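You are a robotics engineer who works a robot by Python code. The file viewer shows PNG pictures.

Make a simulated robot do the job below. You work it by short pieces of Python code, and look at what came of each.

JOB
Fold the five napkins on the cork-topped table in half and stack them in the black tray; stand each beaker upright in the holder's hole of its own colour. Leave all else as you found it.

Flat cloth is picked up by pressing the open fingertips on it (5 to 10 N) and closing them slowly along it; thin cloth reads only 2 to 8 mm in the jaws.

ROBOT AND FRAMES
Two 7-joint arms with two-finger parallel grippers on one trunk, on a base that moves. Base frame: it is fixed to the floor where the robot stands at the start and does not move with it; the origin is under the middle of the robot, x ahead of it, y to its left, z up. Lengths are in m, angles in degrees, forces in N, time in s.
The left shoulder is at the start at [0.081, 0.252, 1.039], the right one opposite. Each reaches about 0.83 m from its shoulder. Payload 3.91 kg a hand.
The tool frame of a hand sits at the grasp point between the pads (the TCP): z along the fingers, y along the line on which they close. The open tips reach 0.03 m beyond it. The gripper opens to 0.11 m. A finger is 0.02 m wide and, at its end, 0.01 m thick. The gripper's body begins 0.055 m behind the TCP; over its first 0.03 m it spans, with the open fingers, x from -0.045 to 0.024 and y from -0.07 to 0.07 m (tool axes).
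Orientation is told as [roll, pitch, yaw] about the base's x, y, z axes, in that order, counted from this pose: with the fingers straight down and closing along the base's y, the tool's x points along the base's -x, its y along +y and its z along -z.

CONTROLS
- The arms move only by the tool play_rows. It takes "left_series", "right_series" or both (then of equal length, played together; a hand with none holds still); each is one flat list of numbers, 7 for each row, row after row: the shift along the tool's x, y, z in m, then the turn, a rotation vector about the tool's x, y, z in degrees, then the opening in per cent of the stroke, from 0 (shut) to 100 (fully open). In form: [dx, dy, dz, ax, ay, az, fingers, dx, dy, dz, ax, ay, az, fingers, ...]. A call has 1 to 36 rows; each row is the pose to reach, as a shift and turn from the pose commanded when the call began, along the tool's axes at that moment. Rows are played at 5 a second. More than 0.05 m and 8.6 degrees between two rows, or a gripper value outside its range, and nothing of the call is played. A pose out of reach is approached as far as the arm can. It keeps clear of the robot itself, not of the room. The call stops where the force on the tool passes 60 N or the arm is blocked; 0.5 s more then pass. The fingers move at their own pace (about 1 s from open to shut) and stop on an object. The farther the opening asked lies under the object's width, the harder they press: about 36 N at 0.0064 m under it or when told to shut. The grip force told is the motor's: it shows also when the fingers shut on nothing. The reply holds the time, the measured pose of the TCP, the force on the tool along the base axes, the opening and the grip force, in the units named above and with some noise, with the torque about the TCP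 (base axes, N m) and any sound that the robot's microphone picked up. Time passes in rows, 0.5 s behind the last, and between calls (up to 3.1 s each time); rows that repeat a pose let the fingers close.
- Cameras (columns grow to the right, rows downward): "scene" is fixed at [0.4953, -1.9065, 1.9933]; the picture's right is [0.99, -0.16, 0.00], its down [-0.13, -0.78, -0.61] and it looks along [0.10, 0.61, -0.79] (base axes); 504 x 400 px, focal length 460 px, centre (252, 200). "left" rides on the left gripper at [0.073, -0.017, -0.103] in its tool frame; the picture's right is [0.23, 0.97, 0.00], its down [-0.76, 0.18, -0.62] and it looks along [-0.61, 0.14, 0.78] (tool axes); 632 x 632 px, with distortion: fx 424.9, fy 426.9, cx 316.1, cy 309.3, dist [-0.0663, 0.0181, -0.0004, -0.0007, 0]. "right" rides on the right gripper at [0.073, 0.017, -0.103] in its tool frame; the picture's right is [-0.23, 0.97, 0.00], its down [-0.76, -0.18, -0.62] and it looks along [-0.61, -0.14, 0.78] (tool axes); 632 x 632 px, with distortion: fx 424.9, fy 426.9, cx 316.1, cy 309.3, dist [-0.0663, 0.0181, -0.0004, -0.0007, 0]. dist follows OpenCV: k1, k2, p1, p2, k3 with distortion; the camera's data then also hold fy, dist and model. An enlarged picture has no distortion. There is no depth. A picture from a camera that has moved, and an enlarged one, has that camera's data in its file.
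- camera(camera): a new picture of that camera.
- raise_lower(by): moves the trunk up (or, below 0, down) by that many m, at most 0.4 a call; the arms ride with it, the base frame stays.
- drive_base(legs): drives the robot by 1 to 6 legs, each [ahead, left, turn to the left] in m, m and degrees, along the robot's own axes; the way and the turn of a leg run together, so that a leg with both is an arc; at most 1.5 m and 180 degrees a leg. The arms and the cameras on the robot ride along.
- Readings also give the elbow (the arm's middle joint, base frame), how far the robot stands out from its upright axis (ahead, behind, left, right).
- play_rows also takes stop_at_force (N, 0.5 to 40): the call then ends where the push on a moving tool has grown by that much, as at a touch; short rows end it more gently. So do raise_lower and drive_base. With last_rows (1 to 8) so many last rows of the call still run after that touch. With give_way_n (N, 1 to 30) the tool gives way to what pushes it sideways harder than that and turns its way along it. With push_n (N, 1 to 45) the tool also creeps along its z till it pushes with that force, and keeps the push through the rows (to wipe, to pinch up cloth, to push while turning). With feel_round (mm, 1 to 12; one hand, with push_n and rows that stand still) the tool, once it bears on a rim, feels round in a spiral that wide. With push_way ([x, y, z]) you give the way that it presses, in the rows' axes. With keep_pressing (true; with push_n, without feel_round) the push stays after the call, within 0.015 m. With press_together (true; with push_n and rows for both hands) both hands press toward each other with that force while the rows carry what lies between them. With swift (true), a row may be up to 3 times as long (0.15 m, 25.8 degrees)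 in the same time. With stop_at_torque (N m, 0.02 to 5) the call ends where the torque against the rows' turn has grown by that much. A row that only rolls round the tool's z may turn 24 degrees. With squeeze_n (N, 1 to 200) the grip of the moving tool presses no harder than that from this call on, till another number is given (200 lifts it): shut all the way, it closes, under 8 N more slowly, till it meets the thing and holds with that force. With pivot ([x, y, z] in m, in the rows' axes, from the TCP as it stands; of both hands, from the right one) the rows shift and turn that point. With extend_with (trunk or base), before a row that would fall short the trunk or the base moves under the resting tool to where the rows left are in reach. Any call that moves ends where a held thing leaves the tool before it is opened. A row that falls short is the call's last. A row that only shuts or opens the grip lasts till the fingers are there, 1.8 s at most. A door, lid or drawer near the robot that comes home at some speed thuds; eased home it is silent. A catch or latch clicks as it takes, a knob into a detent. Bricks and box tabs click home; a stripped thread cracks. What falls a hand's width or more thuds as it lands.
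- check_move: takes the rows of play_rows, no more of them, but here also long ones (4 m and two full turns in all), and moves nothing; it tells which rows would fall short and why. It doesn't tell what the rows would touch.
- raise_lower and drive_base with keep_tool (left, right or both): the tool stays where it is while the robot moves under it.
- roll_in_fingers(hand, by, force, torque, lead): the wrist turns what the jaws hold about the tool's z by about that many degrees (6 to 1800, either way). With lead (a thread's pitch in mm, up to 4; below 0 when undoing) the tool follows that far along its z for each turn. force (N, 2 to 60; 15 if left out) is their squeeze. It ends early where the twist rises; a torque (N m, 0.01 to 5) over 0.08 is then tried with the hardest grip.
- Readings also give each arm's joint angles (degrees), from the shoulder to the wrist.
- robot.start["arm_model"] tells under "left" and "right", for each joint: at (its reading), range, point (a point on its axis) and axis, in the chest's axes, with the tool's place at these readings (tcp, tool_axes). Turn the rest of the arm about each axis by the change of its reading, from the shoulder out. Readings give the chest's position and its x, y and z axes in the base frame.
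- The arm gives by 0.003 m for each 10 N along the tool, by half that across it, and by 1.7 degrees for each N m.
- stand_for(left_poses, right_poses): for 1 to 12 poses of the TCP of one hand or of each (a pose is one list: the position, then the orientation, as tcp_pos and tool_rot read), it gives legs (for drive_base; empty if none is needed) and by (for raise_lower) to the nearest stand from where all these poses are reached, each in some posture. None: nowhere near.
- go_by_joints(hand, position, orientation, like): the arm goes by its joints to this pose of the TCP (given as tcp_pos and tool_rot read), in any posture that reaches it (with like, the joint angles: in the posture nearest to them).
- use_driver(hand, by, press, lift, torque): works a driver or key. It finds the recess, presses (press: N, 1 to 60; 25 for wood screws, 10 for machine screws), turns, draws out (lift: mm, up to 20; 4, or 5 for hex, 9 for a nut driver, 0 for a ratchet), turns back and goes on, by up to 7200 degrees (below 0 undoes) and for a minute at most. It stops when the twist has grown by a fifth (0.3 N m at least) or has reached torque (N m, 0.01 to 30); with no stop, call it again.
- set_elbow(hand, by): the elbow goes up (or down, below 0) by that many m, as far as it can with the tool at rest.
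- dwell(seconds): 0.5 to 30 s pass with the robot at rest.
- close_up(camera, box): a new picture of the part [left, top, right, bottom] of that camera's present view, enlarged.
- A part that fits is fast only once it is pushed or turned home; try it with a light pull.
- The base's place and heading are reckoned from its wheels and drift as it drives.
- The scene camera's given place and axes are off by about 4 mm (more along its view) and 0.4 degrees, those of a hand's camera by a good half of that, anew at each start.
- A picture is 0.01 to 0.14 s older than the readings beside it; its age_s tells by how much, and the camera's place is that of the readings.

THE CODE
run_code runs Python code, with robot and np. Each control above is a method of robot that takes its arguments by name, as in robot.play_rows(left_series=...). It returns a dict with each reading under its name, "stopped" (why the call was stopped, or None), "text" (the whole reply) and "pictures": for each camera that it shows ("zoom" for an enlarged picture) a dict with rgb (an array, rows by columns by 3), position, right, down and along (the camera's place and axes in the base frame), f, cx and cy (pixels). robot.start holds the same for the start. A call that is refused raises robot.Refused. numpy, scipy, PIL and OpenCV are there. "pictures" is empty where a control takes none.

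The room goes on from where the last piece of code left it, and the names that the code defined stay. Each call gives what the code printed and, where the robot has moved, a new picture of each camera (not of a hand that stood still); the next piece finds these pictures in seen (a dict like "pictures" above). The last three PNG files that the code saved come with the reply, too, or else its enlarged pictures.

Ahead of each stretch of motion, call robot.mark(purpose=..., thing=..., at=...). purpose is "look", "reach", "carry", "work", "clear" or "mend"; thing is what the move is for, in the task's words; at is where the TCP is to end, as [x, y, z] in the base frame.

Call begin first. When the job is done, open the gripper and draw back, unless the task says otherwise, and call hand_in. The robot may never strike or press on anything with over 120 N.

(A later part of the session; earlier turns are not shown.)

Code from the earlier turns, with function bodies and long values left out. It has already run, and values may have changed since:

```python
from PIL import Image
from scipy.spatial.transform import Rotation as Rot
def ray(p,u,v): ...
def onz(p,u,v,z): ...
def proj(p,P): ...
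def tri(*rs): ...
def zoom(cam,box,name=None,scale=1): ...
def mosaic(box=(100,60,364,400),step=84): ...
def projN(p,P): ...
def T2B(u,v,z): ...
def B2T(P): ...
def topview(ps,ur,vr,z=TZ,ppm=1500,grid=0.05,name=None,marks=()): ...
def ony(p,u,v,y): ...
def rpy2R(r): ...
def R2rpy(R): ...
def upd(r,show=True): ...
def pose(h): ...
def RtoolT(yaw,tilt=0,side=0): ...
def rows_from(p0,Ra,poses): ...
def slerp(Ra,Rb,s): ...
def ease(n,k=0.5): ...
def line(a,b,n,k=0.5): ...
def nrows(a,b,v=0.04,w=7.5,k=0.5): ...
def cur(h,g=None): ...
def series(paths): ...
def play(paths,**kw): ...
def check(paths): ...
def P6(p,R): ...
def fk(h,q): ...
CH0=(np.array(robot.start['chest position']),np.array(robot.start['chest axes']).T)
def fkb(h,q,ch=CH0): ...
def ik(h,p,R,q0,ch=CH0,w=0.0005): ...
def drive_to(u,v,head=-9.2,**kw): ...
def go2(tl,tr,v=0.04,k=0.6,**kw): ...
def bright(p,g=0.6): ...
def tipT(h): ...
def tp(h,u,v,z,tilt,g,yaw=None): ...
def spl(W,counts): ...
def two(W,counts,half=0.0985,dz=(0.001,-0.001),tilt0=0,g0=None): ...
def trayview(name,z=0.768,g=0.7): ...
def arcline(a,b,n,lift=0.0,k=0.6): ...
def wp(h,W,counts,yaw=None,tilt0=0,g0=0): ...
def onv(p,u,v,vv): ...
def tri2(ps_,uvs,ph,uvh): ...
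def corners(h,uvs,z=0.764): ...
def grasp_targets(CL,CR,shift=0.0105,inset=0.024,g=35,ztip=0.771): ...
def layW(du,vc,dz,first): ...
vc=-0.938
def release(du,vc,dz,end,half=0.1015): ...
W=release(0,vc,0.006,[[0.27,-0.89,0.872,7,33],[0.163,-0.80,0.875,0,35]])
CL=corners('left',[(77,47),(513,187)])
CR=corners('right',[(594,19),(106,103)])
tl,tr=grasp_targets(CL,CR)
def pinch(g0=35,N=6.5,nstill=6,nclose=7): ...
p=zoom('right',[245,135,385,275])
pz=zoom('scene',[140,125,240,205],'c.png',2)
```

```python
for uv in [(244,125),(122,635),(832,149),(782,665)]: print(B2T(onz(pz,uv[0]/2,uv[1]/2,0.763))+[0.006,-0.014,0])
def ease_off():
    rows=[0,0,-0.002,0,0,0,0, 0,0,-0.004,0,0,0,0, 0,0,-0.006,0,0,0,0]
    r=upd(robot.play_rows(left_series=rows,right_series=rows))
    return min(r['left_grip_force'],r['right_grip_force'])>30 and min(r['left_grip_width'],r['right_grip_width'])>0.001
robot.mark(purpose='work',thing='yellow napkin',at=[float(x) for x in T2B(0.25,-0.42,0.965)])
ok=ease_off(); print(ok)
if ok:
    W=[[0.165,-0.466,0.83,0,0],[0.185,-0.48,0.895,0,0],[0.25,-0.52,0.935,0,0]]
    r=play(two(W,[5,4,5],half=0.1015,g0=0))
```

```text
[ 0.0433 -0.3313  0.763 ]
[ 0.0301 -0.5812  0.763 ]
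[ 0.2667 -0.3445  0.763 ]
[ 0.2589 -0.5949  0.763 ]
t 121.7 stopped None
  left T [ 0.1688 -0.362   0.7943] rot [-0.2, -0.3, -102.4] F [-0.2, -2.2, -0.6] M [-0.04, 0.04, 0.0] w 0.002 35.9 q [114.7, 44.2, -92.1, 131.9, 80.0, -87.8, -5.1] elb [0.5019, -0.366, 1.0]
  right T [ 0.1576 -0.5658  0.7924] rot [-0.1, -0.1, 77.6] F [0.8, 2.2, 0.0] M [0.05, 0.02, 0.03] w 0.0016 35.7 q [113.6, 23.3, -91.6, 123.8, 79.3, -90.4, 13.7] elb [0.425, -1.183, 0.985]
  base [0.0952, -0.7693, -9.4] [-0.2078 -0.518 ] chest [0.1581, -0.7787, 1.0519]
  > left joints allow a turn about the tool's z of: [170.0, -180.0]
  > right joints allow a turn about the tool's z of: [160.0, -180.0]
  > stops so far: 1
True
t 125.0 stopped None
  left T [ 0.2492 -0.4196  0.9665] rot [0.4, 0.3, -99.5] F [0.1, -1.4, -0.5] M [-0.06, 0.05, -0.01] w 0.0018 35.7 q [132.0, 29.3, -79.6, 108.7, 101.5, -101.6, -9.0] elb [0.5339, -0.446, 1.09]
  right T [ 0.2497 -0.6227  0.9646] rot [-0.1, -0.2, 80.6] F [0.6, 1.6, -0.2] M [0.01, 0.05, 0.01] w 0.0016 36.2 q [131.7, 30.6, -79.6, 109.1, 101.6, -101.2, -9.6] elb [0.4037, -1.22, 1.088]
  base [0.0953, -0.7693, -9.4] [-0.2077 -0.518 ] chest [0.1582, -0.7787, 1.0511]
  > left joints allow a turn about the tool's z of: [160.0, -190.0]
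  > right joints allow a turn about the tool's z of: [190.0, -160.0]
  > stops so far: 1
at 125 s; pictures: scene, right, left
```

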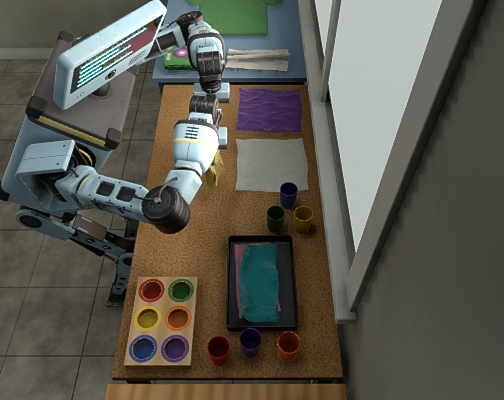

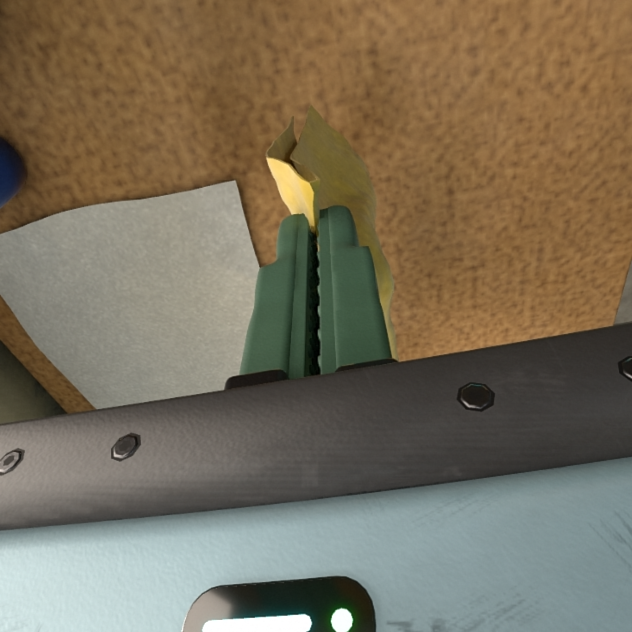

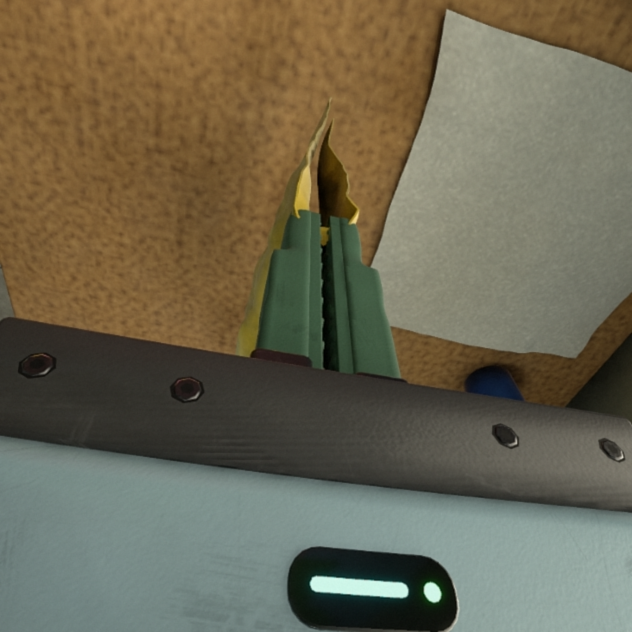

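```python
robot.mark(purpose='carry',thing='yellow napkin',at=[float(x) for x in T2B(0.25,-0.775,0.966)])
r=drive_to(-0.206,-0.872)
S14={h:robot.camera(camera=h)['pictures'][h] for h in('left','right')}
topview([bright(S14['left'])],(0.0,0.6),(-1.12,-0.68),z=0.792,ppm=1600,name='a.png')
topview([bright(S14['right'])],(0.0,0.6),(-1.12,-0.68),z=0.792,ppm=1600,name='b.png');
```

```text
leg [0.002276528403288257, -0.3540329117841199, 0.20000000000000107]
t 128.7 stopped None
  left T [ 0.2503 -0.7762  0.9661] rot [0.4, 0.3, -99.1] F [-0.2, -1.3, -0.7] M [-0.04, 0.0, -0.01] w 0.0018 36.0 q [132.0, 29.4, -79.6, 108.8, 101.5, -101.5, -8.9] elb [0.4769, -0.798, 1.0899]
  right T [ 0.2533 -0.9787  0.9639] rot [-0.1, -0.2, 81.0] F [0.5, 1.2, -0.4] M [0.05, 0.04, 0.01] w 0.0016 36.2 q [131.7, 30.5, -79.6, 109.0, 101.5, -101.1, -9.6] elb [0.3522, -1.573, 1.088]
  base [0.0403, -1.1232, -9.0] [-0.2054 -0.8761] chest [0.1031, -1.1337, 1.0511]
  > stops so far: 1
at 129 s; pictures: scene, right, left, a.png, b.png
```

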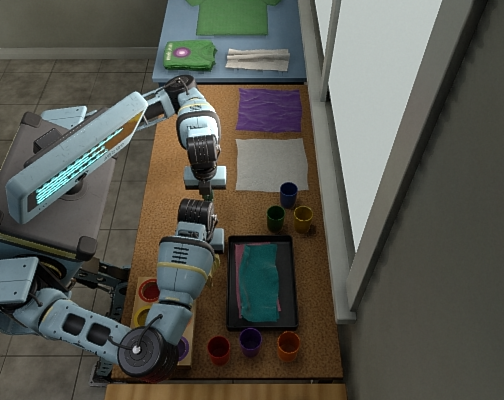

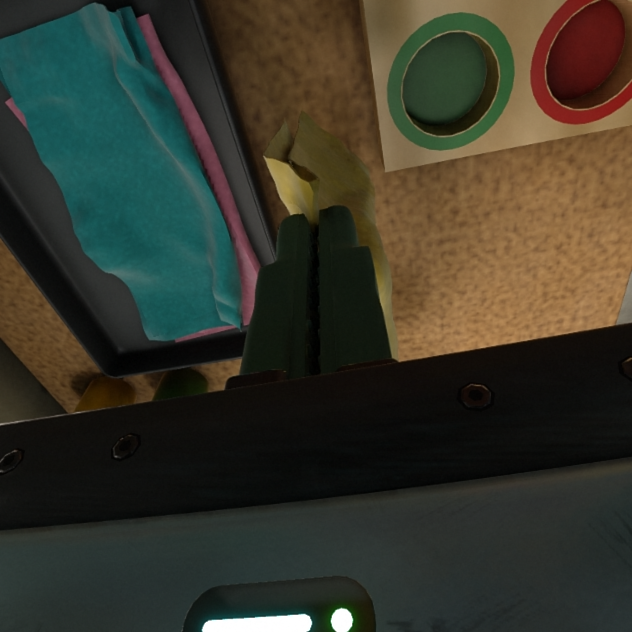

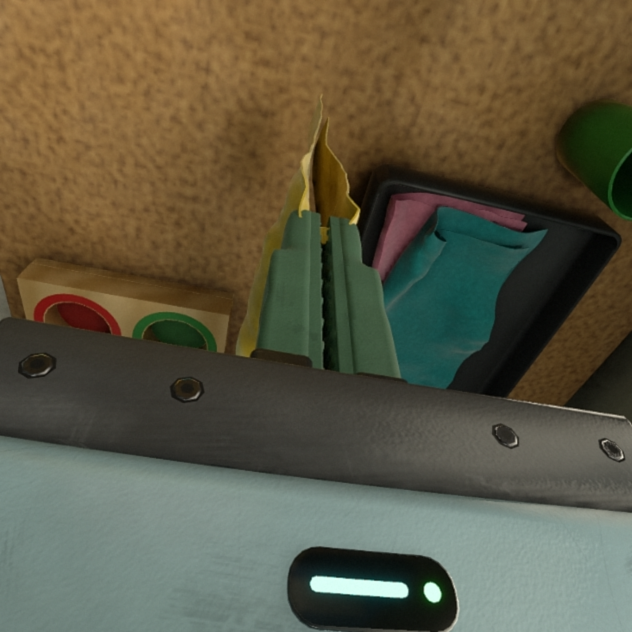

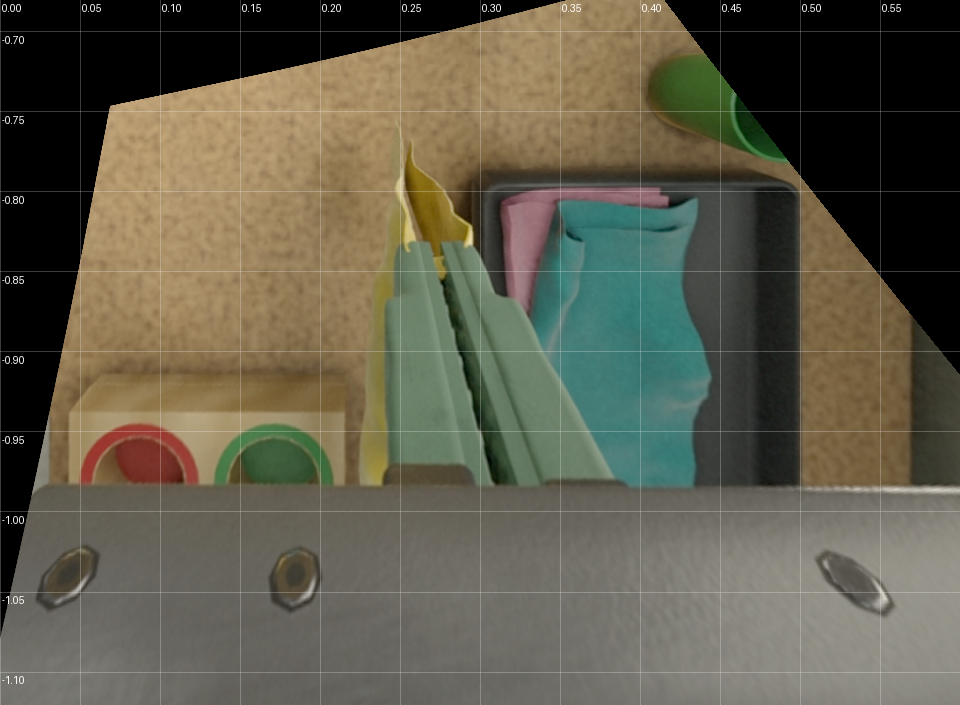

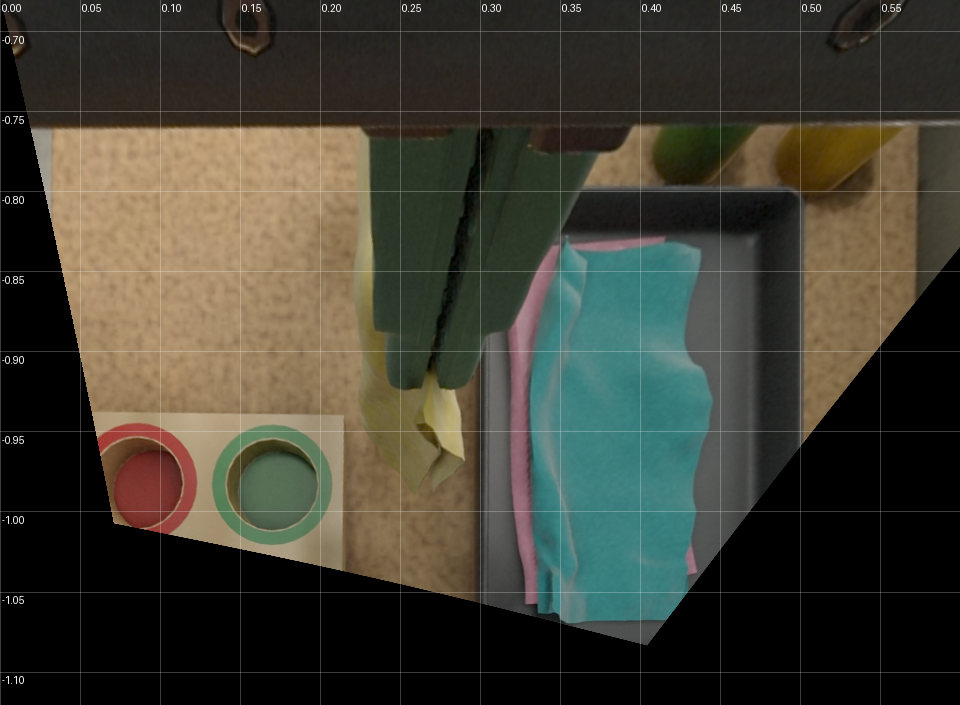

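```python
def layW2(du,vc,dz,first):
    return first+[[0.455+du,vc,0.920+dz,11,0],[0.468+du,vc,0.900+dz,12,0],[0.452+du,vc,0.878+dz,15,0],[0.425+du,vc,0.852+dz,20,0],[0.397+du,vc,0.827+dz,27,0],[0.372+du,vc,0.809+dz,34,0],[0.346+du,vc,0.799+dz,40,0]]
vc=-0.941
PP=two(layW2(0,vc,0.0,[[0.36,-0.92,0.938,6,0]]),[6,5,3,2,3,3,3,4],half=0.101)
c=robot.check_move(**series(PP)); print(c['text'])
if 'every row' in c['text']:
    robot.mark(purpose='carry',thing='yellow napkin',at=[float(x) for x in PP['left'][-1][0]])
    r=play(PP)
zoom('scene',[200,225,320,345],'c.png',2);
```

```text
every row is in reach
t 135.2 stopped None
  left T [ 0.3265 -0.84    0.8229] rot [39.8, 0.0, -99.2] F [-0.6, -1.8, -0.2] M [-0.03, -0.01, -0.02] w 0.0018 36.1 q [121.8, 20.0, -100.9, 113.5, 44.0, -84.9, 9.4] elb [0.491, -0.8521, 1.025]
  right T [ 0.326  -1.042   0.8212] rot [-39.8, -0.1, 81.1] F [0.5, 1.4, -0.1] M [0.07, 0.04, 0.06] w 0.0016 36.0 q [114.7, 44.9, -94.1, 125.5, 39.0, -80.7, -3.6] elb [0.297, -1.635, 0.998]
  base [0.0403, -1.1231, -9.0] [-0.2054 -0.876 ] chest [0.103, -1.1333, 1.0512]
  > left joints allow a turn about the tool's z of: [220.0, -240.0]
  > right joints allow a turn about the tool's z of: [260.0, -200.0]
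  > stops so far: 1
at 135 s; pictures: scene, right, left, c.png
```

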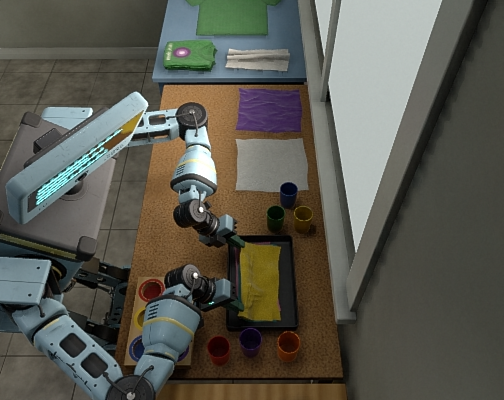

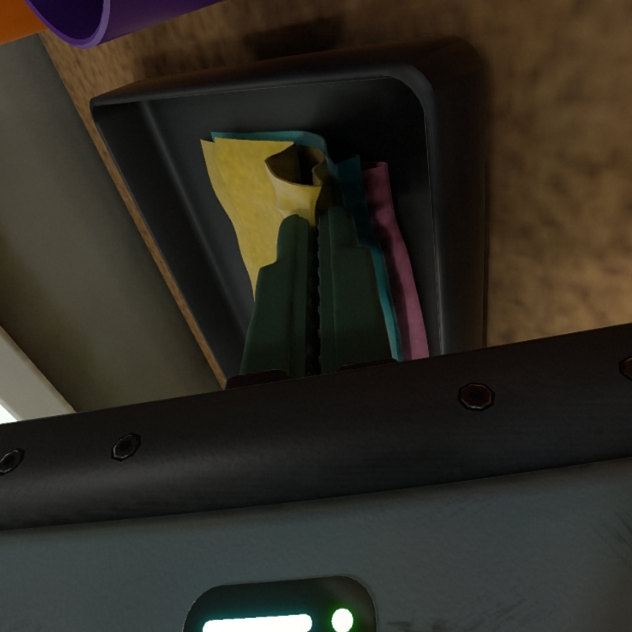

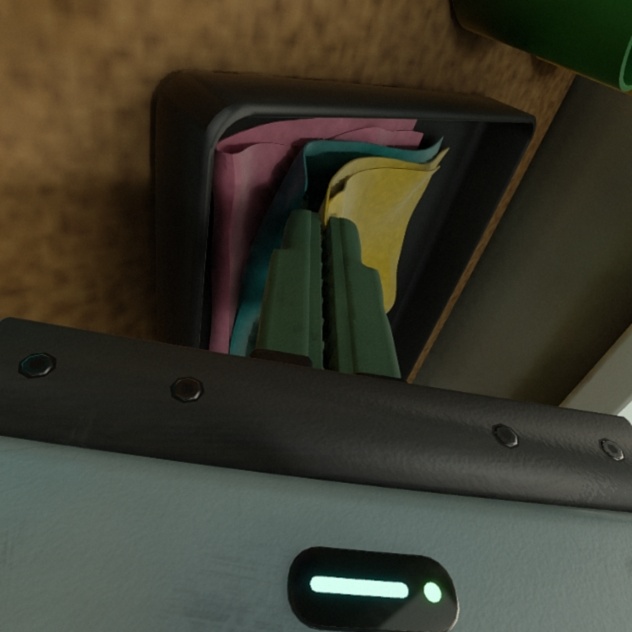

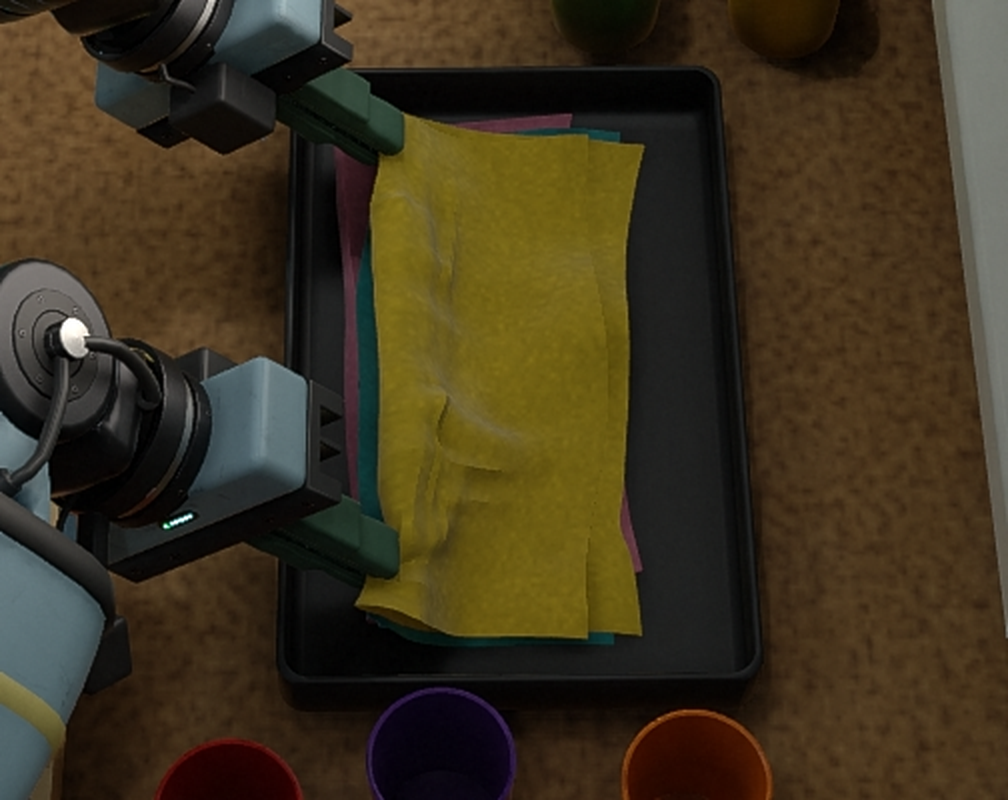

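```python
zz=zoom('scene',[200,225,320,345])
Q={n_:B2T(onz(zz,uv[0]/2,uv[1]/2,0.778)) for n_,uv in dict(Lt=(587,135),Lb=(644,145),Rt=(588,637),Rb=(641,635)).items()}
print(Q,Q['Lt']-Q['Lb'],Q['Rt']-Q['Rb'])
p=zoom('left',[240,100,470,260]); Image.fromarray(bright(p)['rgb']).resize((1100,int(1100*p['rgb'].shape[0]/p['rgb'].shape[1])),Image.LANCZOS).save('a.png')
p=zoom('right',[180,100,410,260]); Image.fromarray(bright(p)['rgb']).resize((1100,int(1100*p['rgb'].shape[0]/p['rgb'].shape[1])),Image.LANCZOS).save('b.png')
```

```text
{'Lt': array([ 0.4339, -0.8083,  0.778 ]), 'Lb': array([ 0.4602, -0.8139,  0.778 ]), 'Rt': array([ 0.4272, -1.0549,  0.778 ]), 'Rb': array([ 0.4493, -1.0541,  0.778 ])} [-0.0264  0.0055 -0.    ] [-0.0221 -0.0008  0.    ]
at 135 s; pictures: a.png, b.png
```

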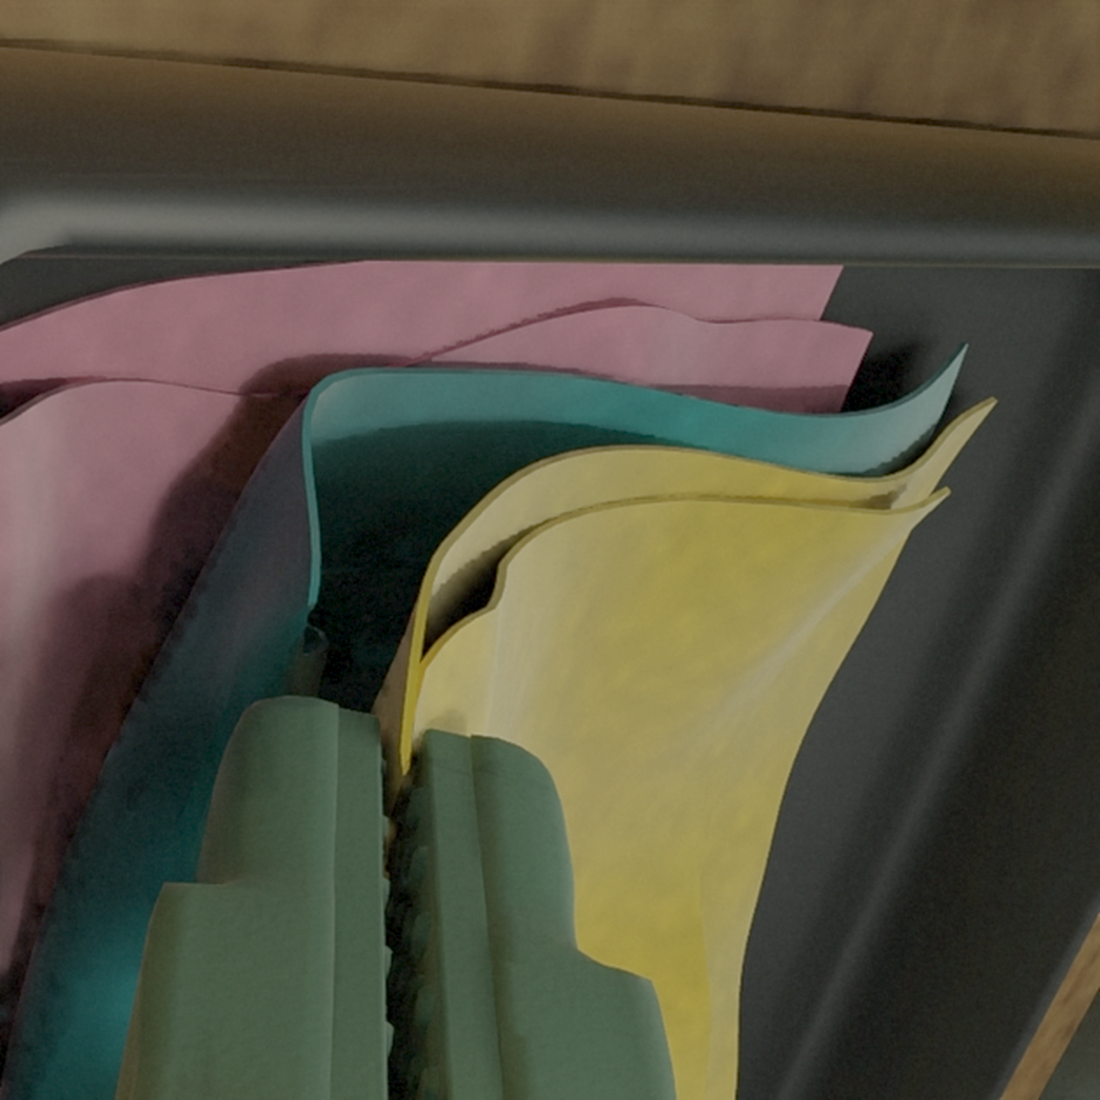

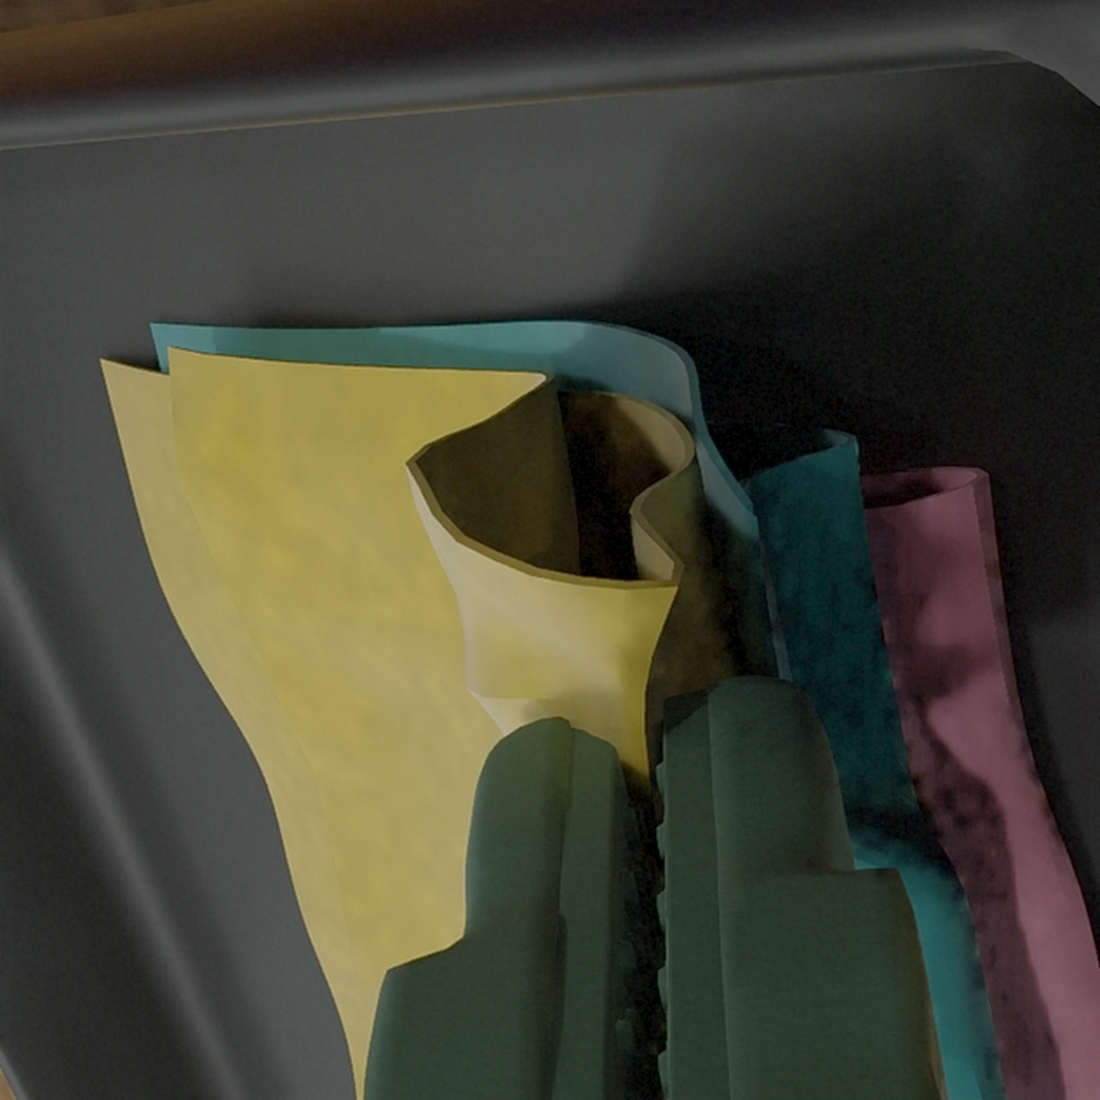

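```python
robot.mark(purpose='work',thing='yellow napkin',at=[float(x) for x in tp('left',0.359,vc+0.101,0.797,28,0)[0]])
r=play(two([[0.359,vc,0.796,28,0]],[4],half=0.101,tilt0=40))
zz=zoom('scene',[200,225,320,345],'c.png',2)
```

```text
t 136.6 stopped None
  left T [ 0.3456 -0.8397  0.8233] rot [28.2, 0.0, -99.4] F [-0.6, -1.8, -0.4] M [-0.08, -0.07, -0.03] w 0.0018 36.2 q [122.1, 19.6, -96.7, 104.1, 58.6, -81.4, -1.9] elb [0.491, -0.855, 1.0279]
  right T [ 0.3449 -1.0419  0.822 ] rot [-28.2, 0.1, 80.8] F [0.4, 1.8, -0.2] M [0.06, 0.0, 0.04] w 0.0016 36.0 q [118.1, 42.2, -92.6, 115.7, 56.0, -79.3, -12.3] elb [0.3109, -1.625, 1.013]
  base [0.0403, -1.1231, -9.0] [-0.2054 -0.876 ] chest [0.103, -1.1333, 1.0509]
  > left joints allow a turn about the tool's z of: [180.0, -240.0]
  > right joints allow a turn about the tool's z of: [230.0, -180.0]
  > stops so far: 1
at 137 s; pictures: scene, right, left, c.png
```

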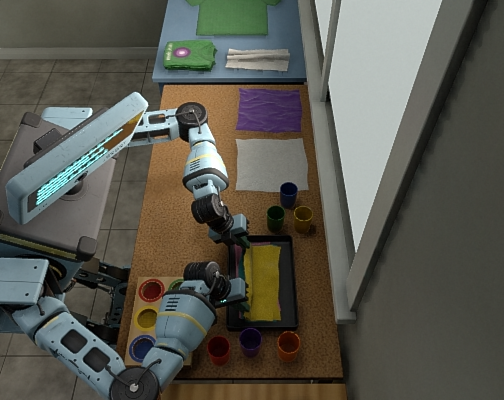

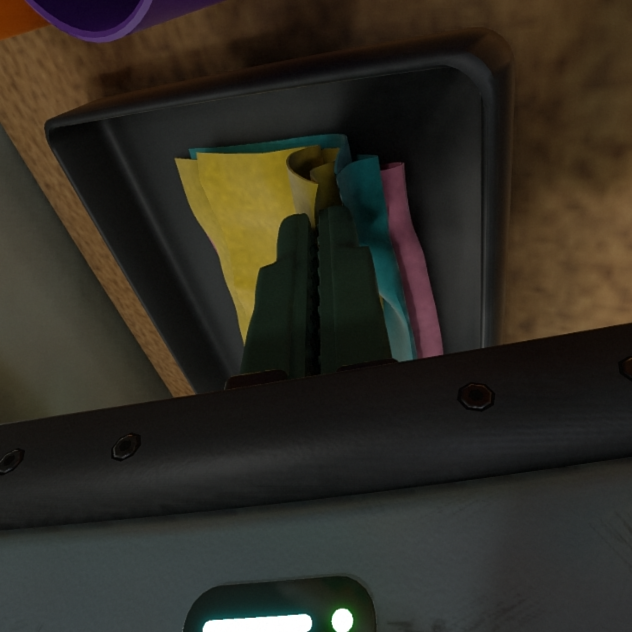

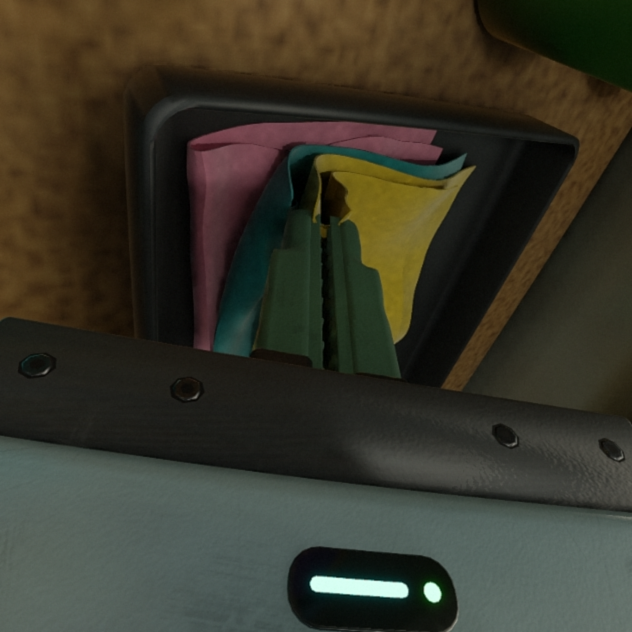

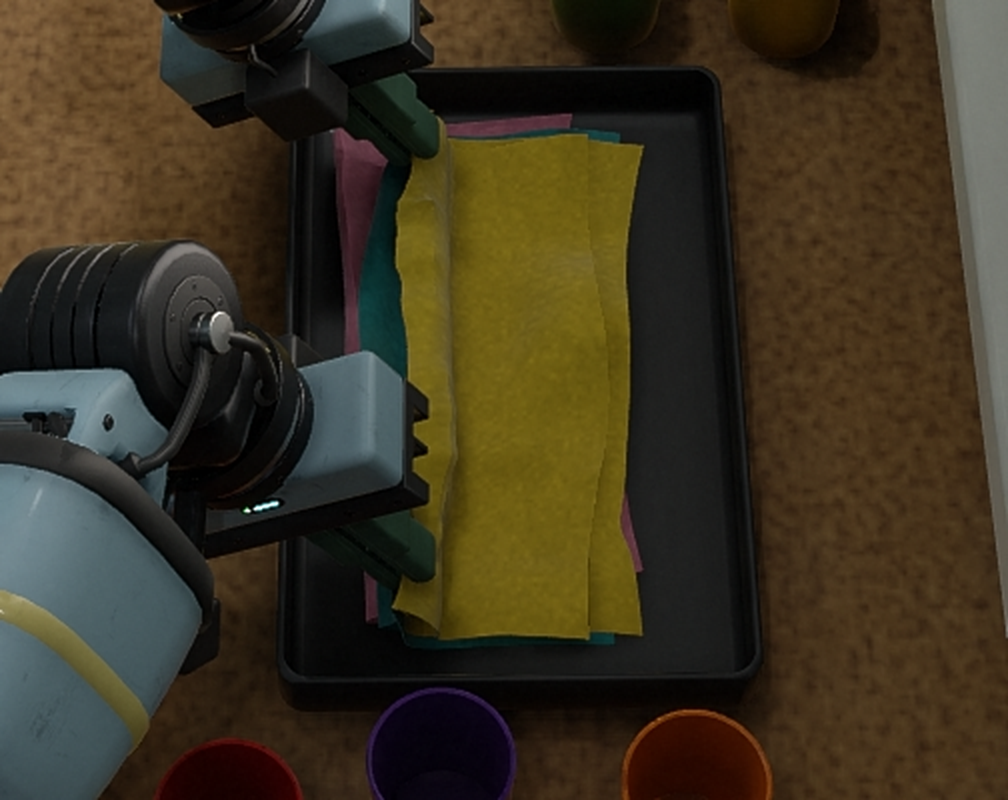

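```python
W=[[0.385,vc,0.822,22,0],[0.425,vc,0.860,12,0],[0.451,vc,0.881,8,0],[0.447,vc,0.868,9,0],[0.428,vc,0.848,12,0],[0.405,vc,0.825,17,0],[0.382,vc,0.804,23,0],[0.364,vc,0.794,28,0]]
PP=two(W,[3,3,4,3,2,2,2,3],half=0.101,tilt0=28)
robot.mark(purpose='mend',thing='yellow napkin',at=[float(x) for x in PP['left'][-1][0]])
r=play(PP)
zz=zoom('scene',[200,225,320,345],'c.png',2)
```

```text
t 141.5 stopped None
  left T [ 0.3489 -0.8396  0.8222] rot [28.1, -0.4, -99.1] F [-0.6, -2.2, -0.3] M [-0.05, 0.0, -0.03] w 0.0018 36.0 q [122.4, 19.5, -97.4, 103.3, 58.9, -80.3, -1.8] elb [0.4907, -0.855, 1.0301]
  right T [ 0.3497 -1.0423  0.8192] rot [-27.9, -0.3, 80.8] F [0.9, 2.1, -0.2] M [0.07, 0.08, 0.04] w 0.0016 35.4 q [118.1, 42.0, -92.9, 114.4, 56.4, -78.1, -13.0] elb [0.312, -1.624, 1.0128]
  base [0.0403, -1.1231, -9.0] [-0.2054 -0.876 ] chest [0.1028, -1.1333, 1.0514]
  > left joints allow a turn about the tool's z of: [180.0, -240.0]
  > right joints allow a turn about the tool's z of: [260.0, -180.0]
  > stops so far: 1
at 141 s; pictures: scene, right, left, c.png
```

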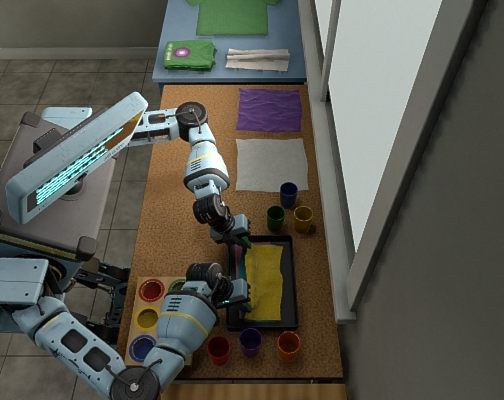

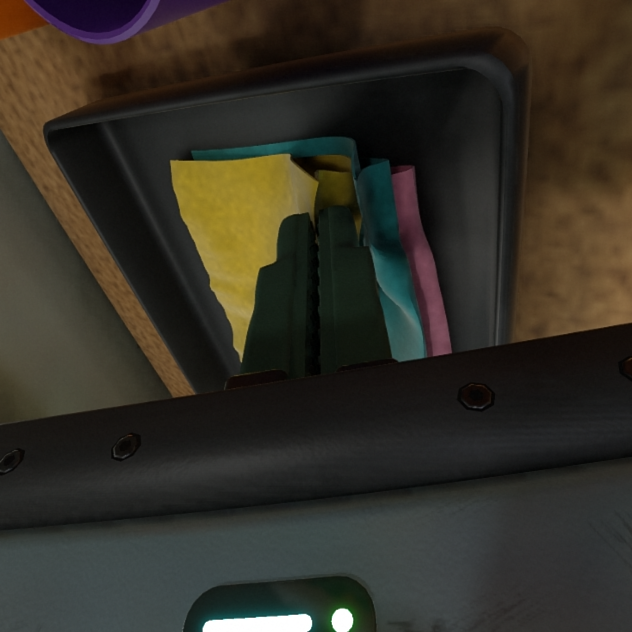

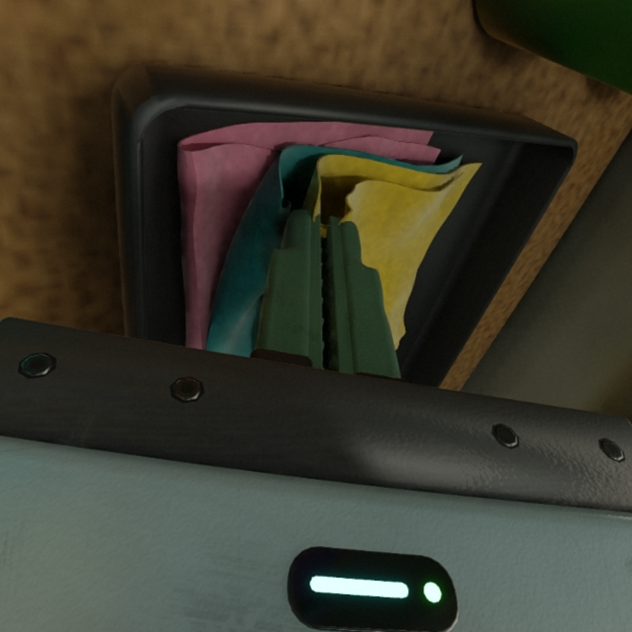

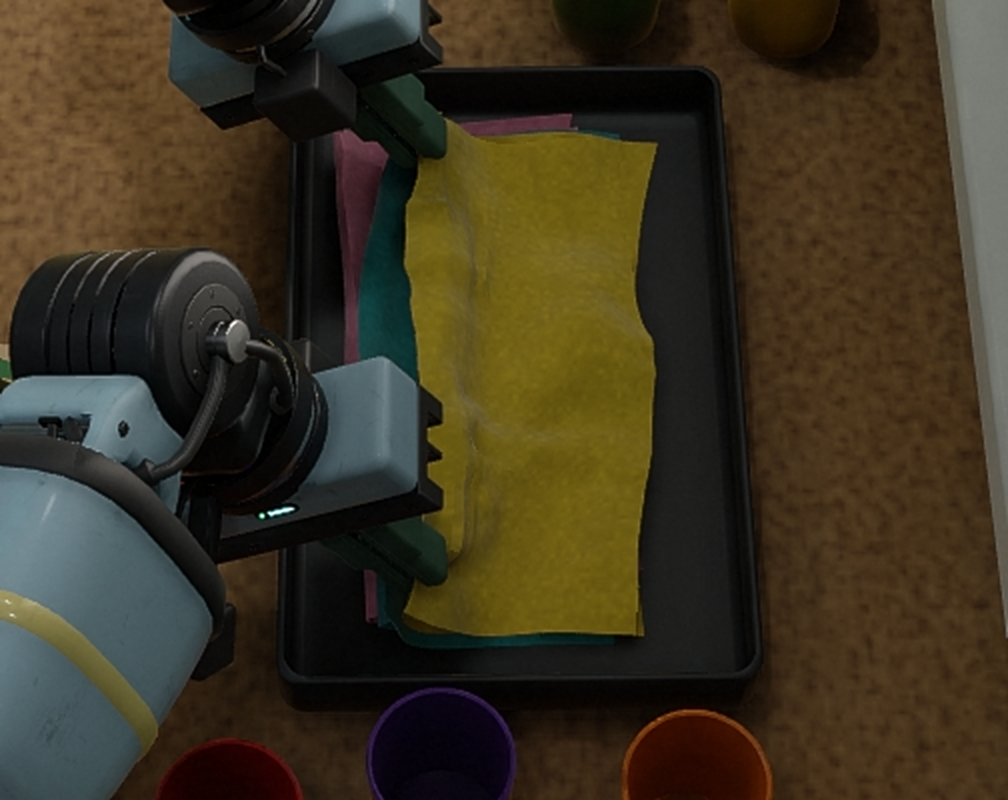

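```python
robot.mark(purpose='clear',thing='yellow napkin',at=[float(x) for x in T2B(0.32,-0.84,0.9)])
W=[[0.355,vc,0.794,35,0],[0.351,vc,0.796,36,14],[0.336,vc,0.811,34,18],[0.325,vc,0.845,24,26],[0.35,-0.925,0.882,8,33],[0.41,-0.90,0.885,0,35]]
r=play(two(W,[3,3,3,3,4,4],half=0.101,tilt0=28,g0=0))
```

```text
t 146.0 stopped None
  left T [ 0.4105 -0.7992  0.9158] rot [-0.2, 0.2, -99.1] F [0.2, -0.3, -0.4] M [0.05, 0.03, -0.01] w 0.0382 0.0 q [127.6, 13.2, -85.2, 65.9, 91.5, -97.2, -37.3] elb [0.4911, -0.8921, 1.0679]
  right T [ 0.4095 -1.0002  0.914 ] rot [0.1, 0.5, 80.8] F [0.2, 0.0, 0.0] M [0.0, 0.03, 0.0] w 0.0394 0.1 q [126.9, 21.0, -84.5, 71.9, 90.7, -97.9, -38.6] elb [0.3829, -1.525, 1.0639]
  base [0.0402, -1.1231, -9.0] [-0.2055 -0.876 ] chest [0.1023, -1.1332, 1.0524]
  > left joints allow a turn about the tool's z of: [130.0, -210.0]
  > right joints allow a turn about the tool's z of: [210.0, -130.0]
  > stops so far: 1
at 146 s; pictures: scene, right, left
```

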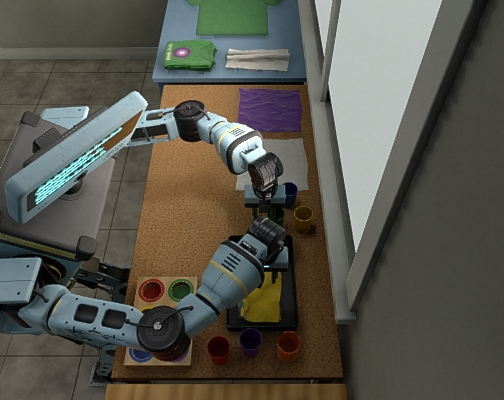

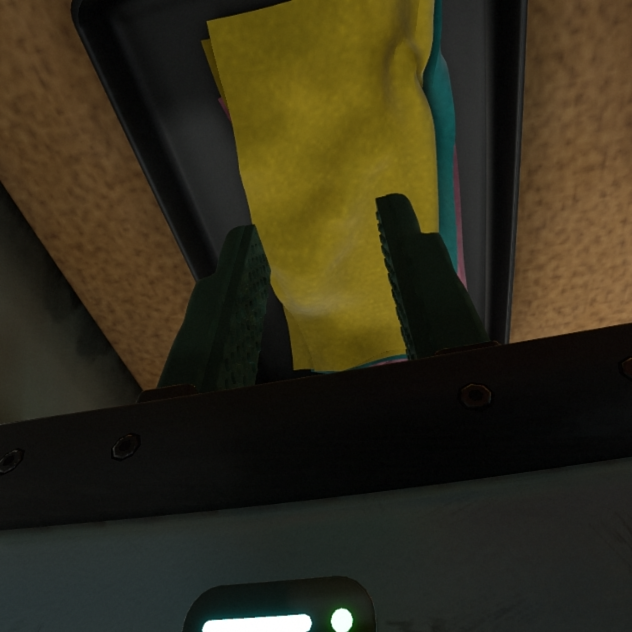

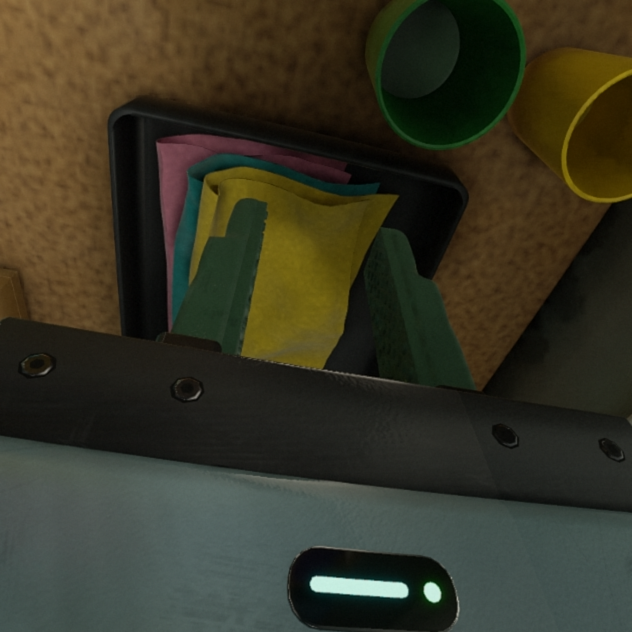

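```python
robot.mark(purpose='reach',thing='white napkin',at=[float(x) for x in T2B(0.41,-0.36,0.915)])
r=drive_to(-0.205,-0.440)
pt=trayview('c.png')
S15={h:robot.camera(camera=h)['pictures'][h] for h in('left','right')}
```

```text
leg [0.0012448659376634724, 0.4360204095708082, -0.1999999999999993]
t 150.2 stopped None
  left T [ 0.4101 -0.3635  0.9156] rot [-0.2, 0.2, -99.1] F [-0.2, -0.3, -0.9] M [0.05, -0.02, -0.01] w 0.0382 0.0 q [127.6, 13.3, -85.2, 66.1, 91.4, -97.2, -37.1] elb [0.561, -0.461, 1.0681]
  right T [ 0.4097 -0.5643  0.9134] rot [0.0, 0.6, 80.8] F [0.5, 0.1, 0.0] M [-0.01, 0.07, 0.0] w 0.0394 0.1 q [126.9, 21.0, -84.5, 72.1, 90.6, -97.8, -38.5] elb [0.4521, -1.0951, 1.0639]
  base [0.1095, -0.6934, -9.0] [-0.2058 -0.4408] chest [0.172, -0.7033, 1.0526]
  > stops so far: 1
at 150 s; pictures: scene, right, left, c.png
```

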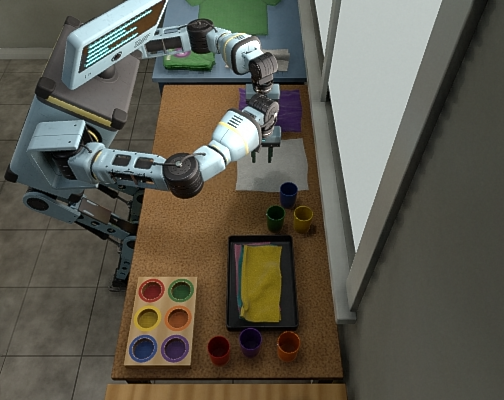

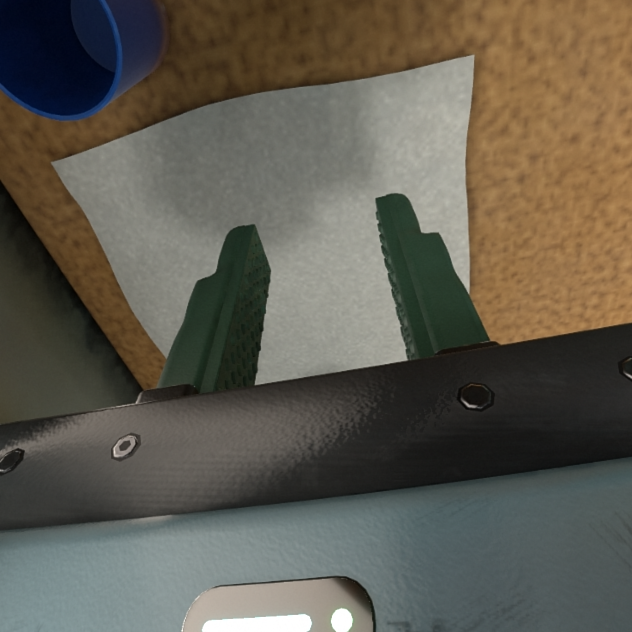

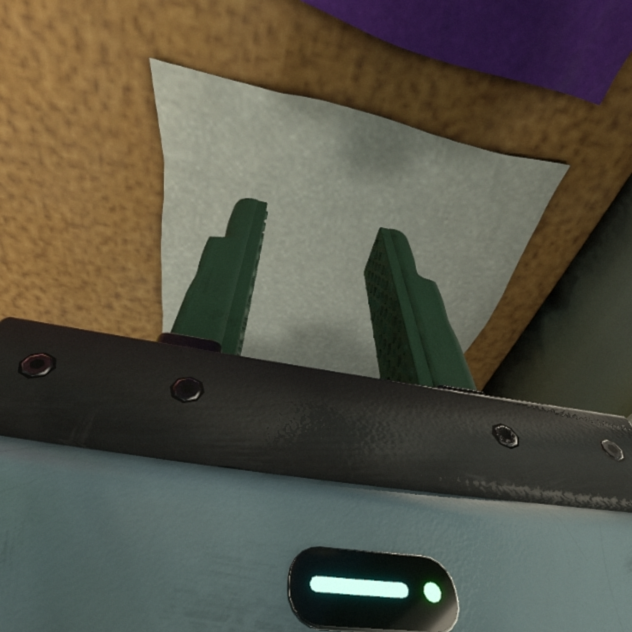

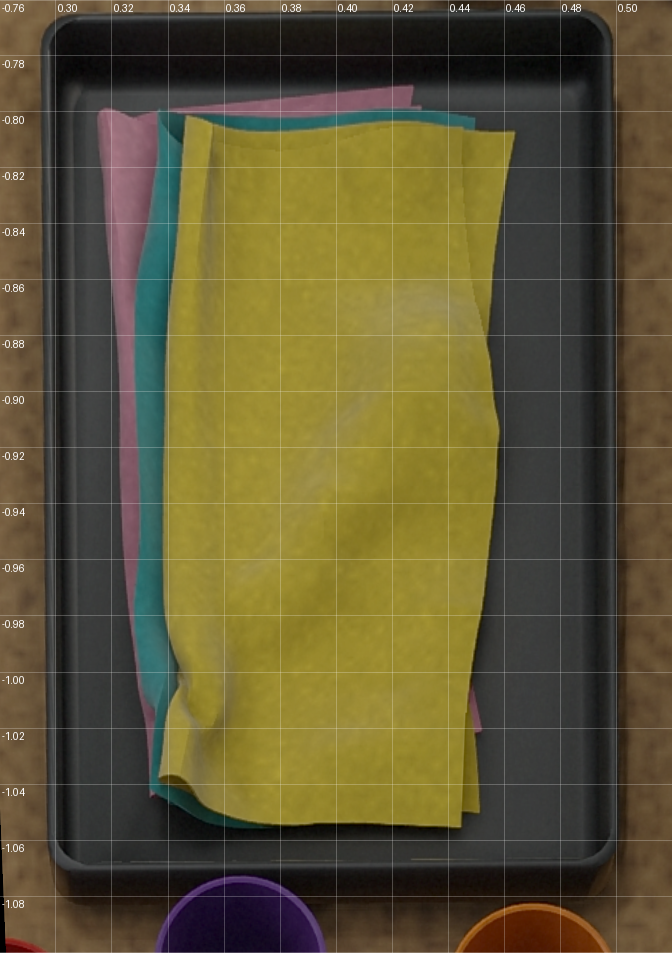

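```python
CL=corners('left',[(149,57),(571,165)]); CR=corners('right',[(474,55),(51,162)])
tl,tr=grasp_targets(CL,CR,shift=-0.0105)
# reach test for the reversed lay, by my own arm model
def chest_at(u,v,head=-9.2):
    Rz=Rot.from_euler('z',head,degrees=True).as_matrix(); return (T2B(u,v,0)+Rz@np.array([0.065,0,1.0505]),Rz@CH0[1])
for ru,rv in((-0.205,-0.875),(-0.19,-0.885),(-0.185,-0.90)):
    for t in(-8,-14):
        o=[]
        for h,sg in(('left',1),('right',-1)):
            P_=tp(h,0.452,-0.941+0.101*sg,0.81,t,0); q,e=ik(h,P_[0],P_[1],np.array([120,10,-88,60,90,-90,-40.]),chest_at(ru,rv)); o.append((round(q[3]),round(e,2)))
        print(ru,rv,t,o)
```

```text
left [[0.3135194908070521, -0.3410719513227503], [0.5661097244547723, -0.34011894938056025]] mid [ 0.4398 -0.3406] len 0.252592031439853
right [[0.3213821694152711, -0.5894035698168544], [0.572264344158196, -0.5907572456869256]] mid [ 0.4468 -0.5901] len 0.25088582670629433
yaw 1.6091568565967034 [ 0.43   -0.3649  0.764 ] [ 0.4357 -0.5664  0.764 ]
-0.205 -0.875 -8 [(11, np.float64(0.06)), (46, np.float64(0.0))]
-0.205 -0.875 -14 [(11, np.float64(1.62)), (29, np.float64(0.0))]
-0.19 -0.885 -8 [(37, np.float64(0.0)), (53, np.float64(0.0))]
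-0.19 -0.885 -14 [(11, np.float64(0.35)), (41, np.float64(0.0))]
-0.185 -0.9 -8 [(44, np.float64(0.0)), (55, np.float64(0.0))]
-0.185 -0.9 -14 [(24, np.float64(0.0)), (42, np.float64(0.0))]
at 150 s; pictures: none, as the robot has not moved
```

```python
robot.mark(purpose='reach',thing='white napkin',at=[float(x) for x in tl[0]])
al,ar=cur('left'),cur('right'); n=7
def descend(a,b,n):
    out=[]
    for s in ease(n,0.6):
        sh=1-(1-s)**2
        p=a[0]+(b[0]-a[0])*sh; p[2]=a[0][2]+(b[0][2]-a[0][2])*s
        out.append((p,slerp(a[1],b[1],sh),a[2]+(b[2]-a[2])*sh))
    return out
tl=(tl[0],tl[1],al[2] if abs(al[2]-35)<2.8 else 35); tr=(tr[0],tr[1],ar[2] if abs(ar[2]-35)<2.8 else 35)
r=play({'left':descend(al,tl,n),'right':descend(ar,tr,n)})
robot.mark(purpose='work',thing='white napkin',at=[float(x) for x in tl[0]-[0,0,0.009]])
r=pinch()
p=zoom('left',[260,150,400,290]); Image.fromarray(bright(p)['rgb']).save('a.png')
p=zoom('right',[245,135,385,275]); Image.fromarray(bright(p)['rgb']).save('b.png')
pz=zoom('scene',[220,125,320,205],'c.png',2)
```

```text
t 152.0 stopped None
  left T [ 0.4301 -0.3645  0.8007] rot [-0.2, 0.2, -97.7] F [0.2, -0.2, -0.6] M [0.03, 0.03, 0.0] w 0.0382 0.0 q [118.0, 10.3, -89.5, 58.7, 85.7, -87.1, -40.3] elb [0.5589, -0.478, 1.01]
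  right T [ 0.4357 -0.566   0.7994] rot [0.1, -0.2, 82.6] F [0.5, 0.2, 0.0] M [-0.02, 0.05, 0.01] w 0.0394 0.0 q [117.3, 18.0, -88.3, 63.2, 85.1, -87.1, -46.2] elb [0.458, -1.0779, 1.0071]
  base [0.1095, -0.6935, -9.0] [-0.2058 -0.4409] chest [0.1721, -0.7034, 1.0525]
  > left joints allow a turn about the tool's z of: [130.0, -210.0]
  > right joints allow a turn about the tool's z of: [220.0, -120.0]
  > stops so far: 1
t 156.2 stopped None
  left T [ 0.4296 -0.3653  0.7922] rot [0.2, -0.1, -97.8] F [-0.8, -1.0, 6.0] M [0.06, 0.05, 0.01] w 0.002 35.9 q [117.0, 10.3, -89.3, 58.7, 84.8, -86.1, -40.5] elb [0.5589, -0.478, 1.0041]
  right T [ 0.4344 -0.5658  0.7879] rot [0.0, -0.1, 82.2] F [-1.6, 0.8, 7.8] M [0.0, 0.09, -0.01] w 0.0018 35.9 q [116.1, 17.8, -88.3, 62.9, 84.1, -86.3, -45.8] elb [0.458, -1.0771, 1.0]
  base [0.1095, -0.6935, -9.0] [-0.2058 -0.4409] chest [0.1711, -0.7034, 1.0523]
  > left joints allow a turn about the tool's z of: [130.0, -210.0]
  > right joints allow a turn about the tool's z of: [220.0, -120.0]
  > stops so far: 1
at 156 s; pictures: scene, right, left, a.png, b.png, c.png
```

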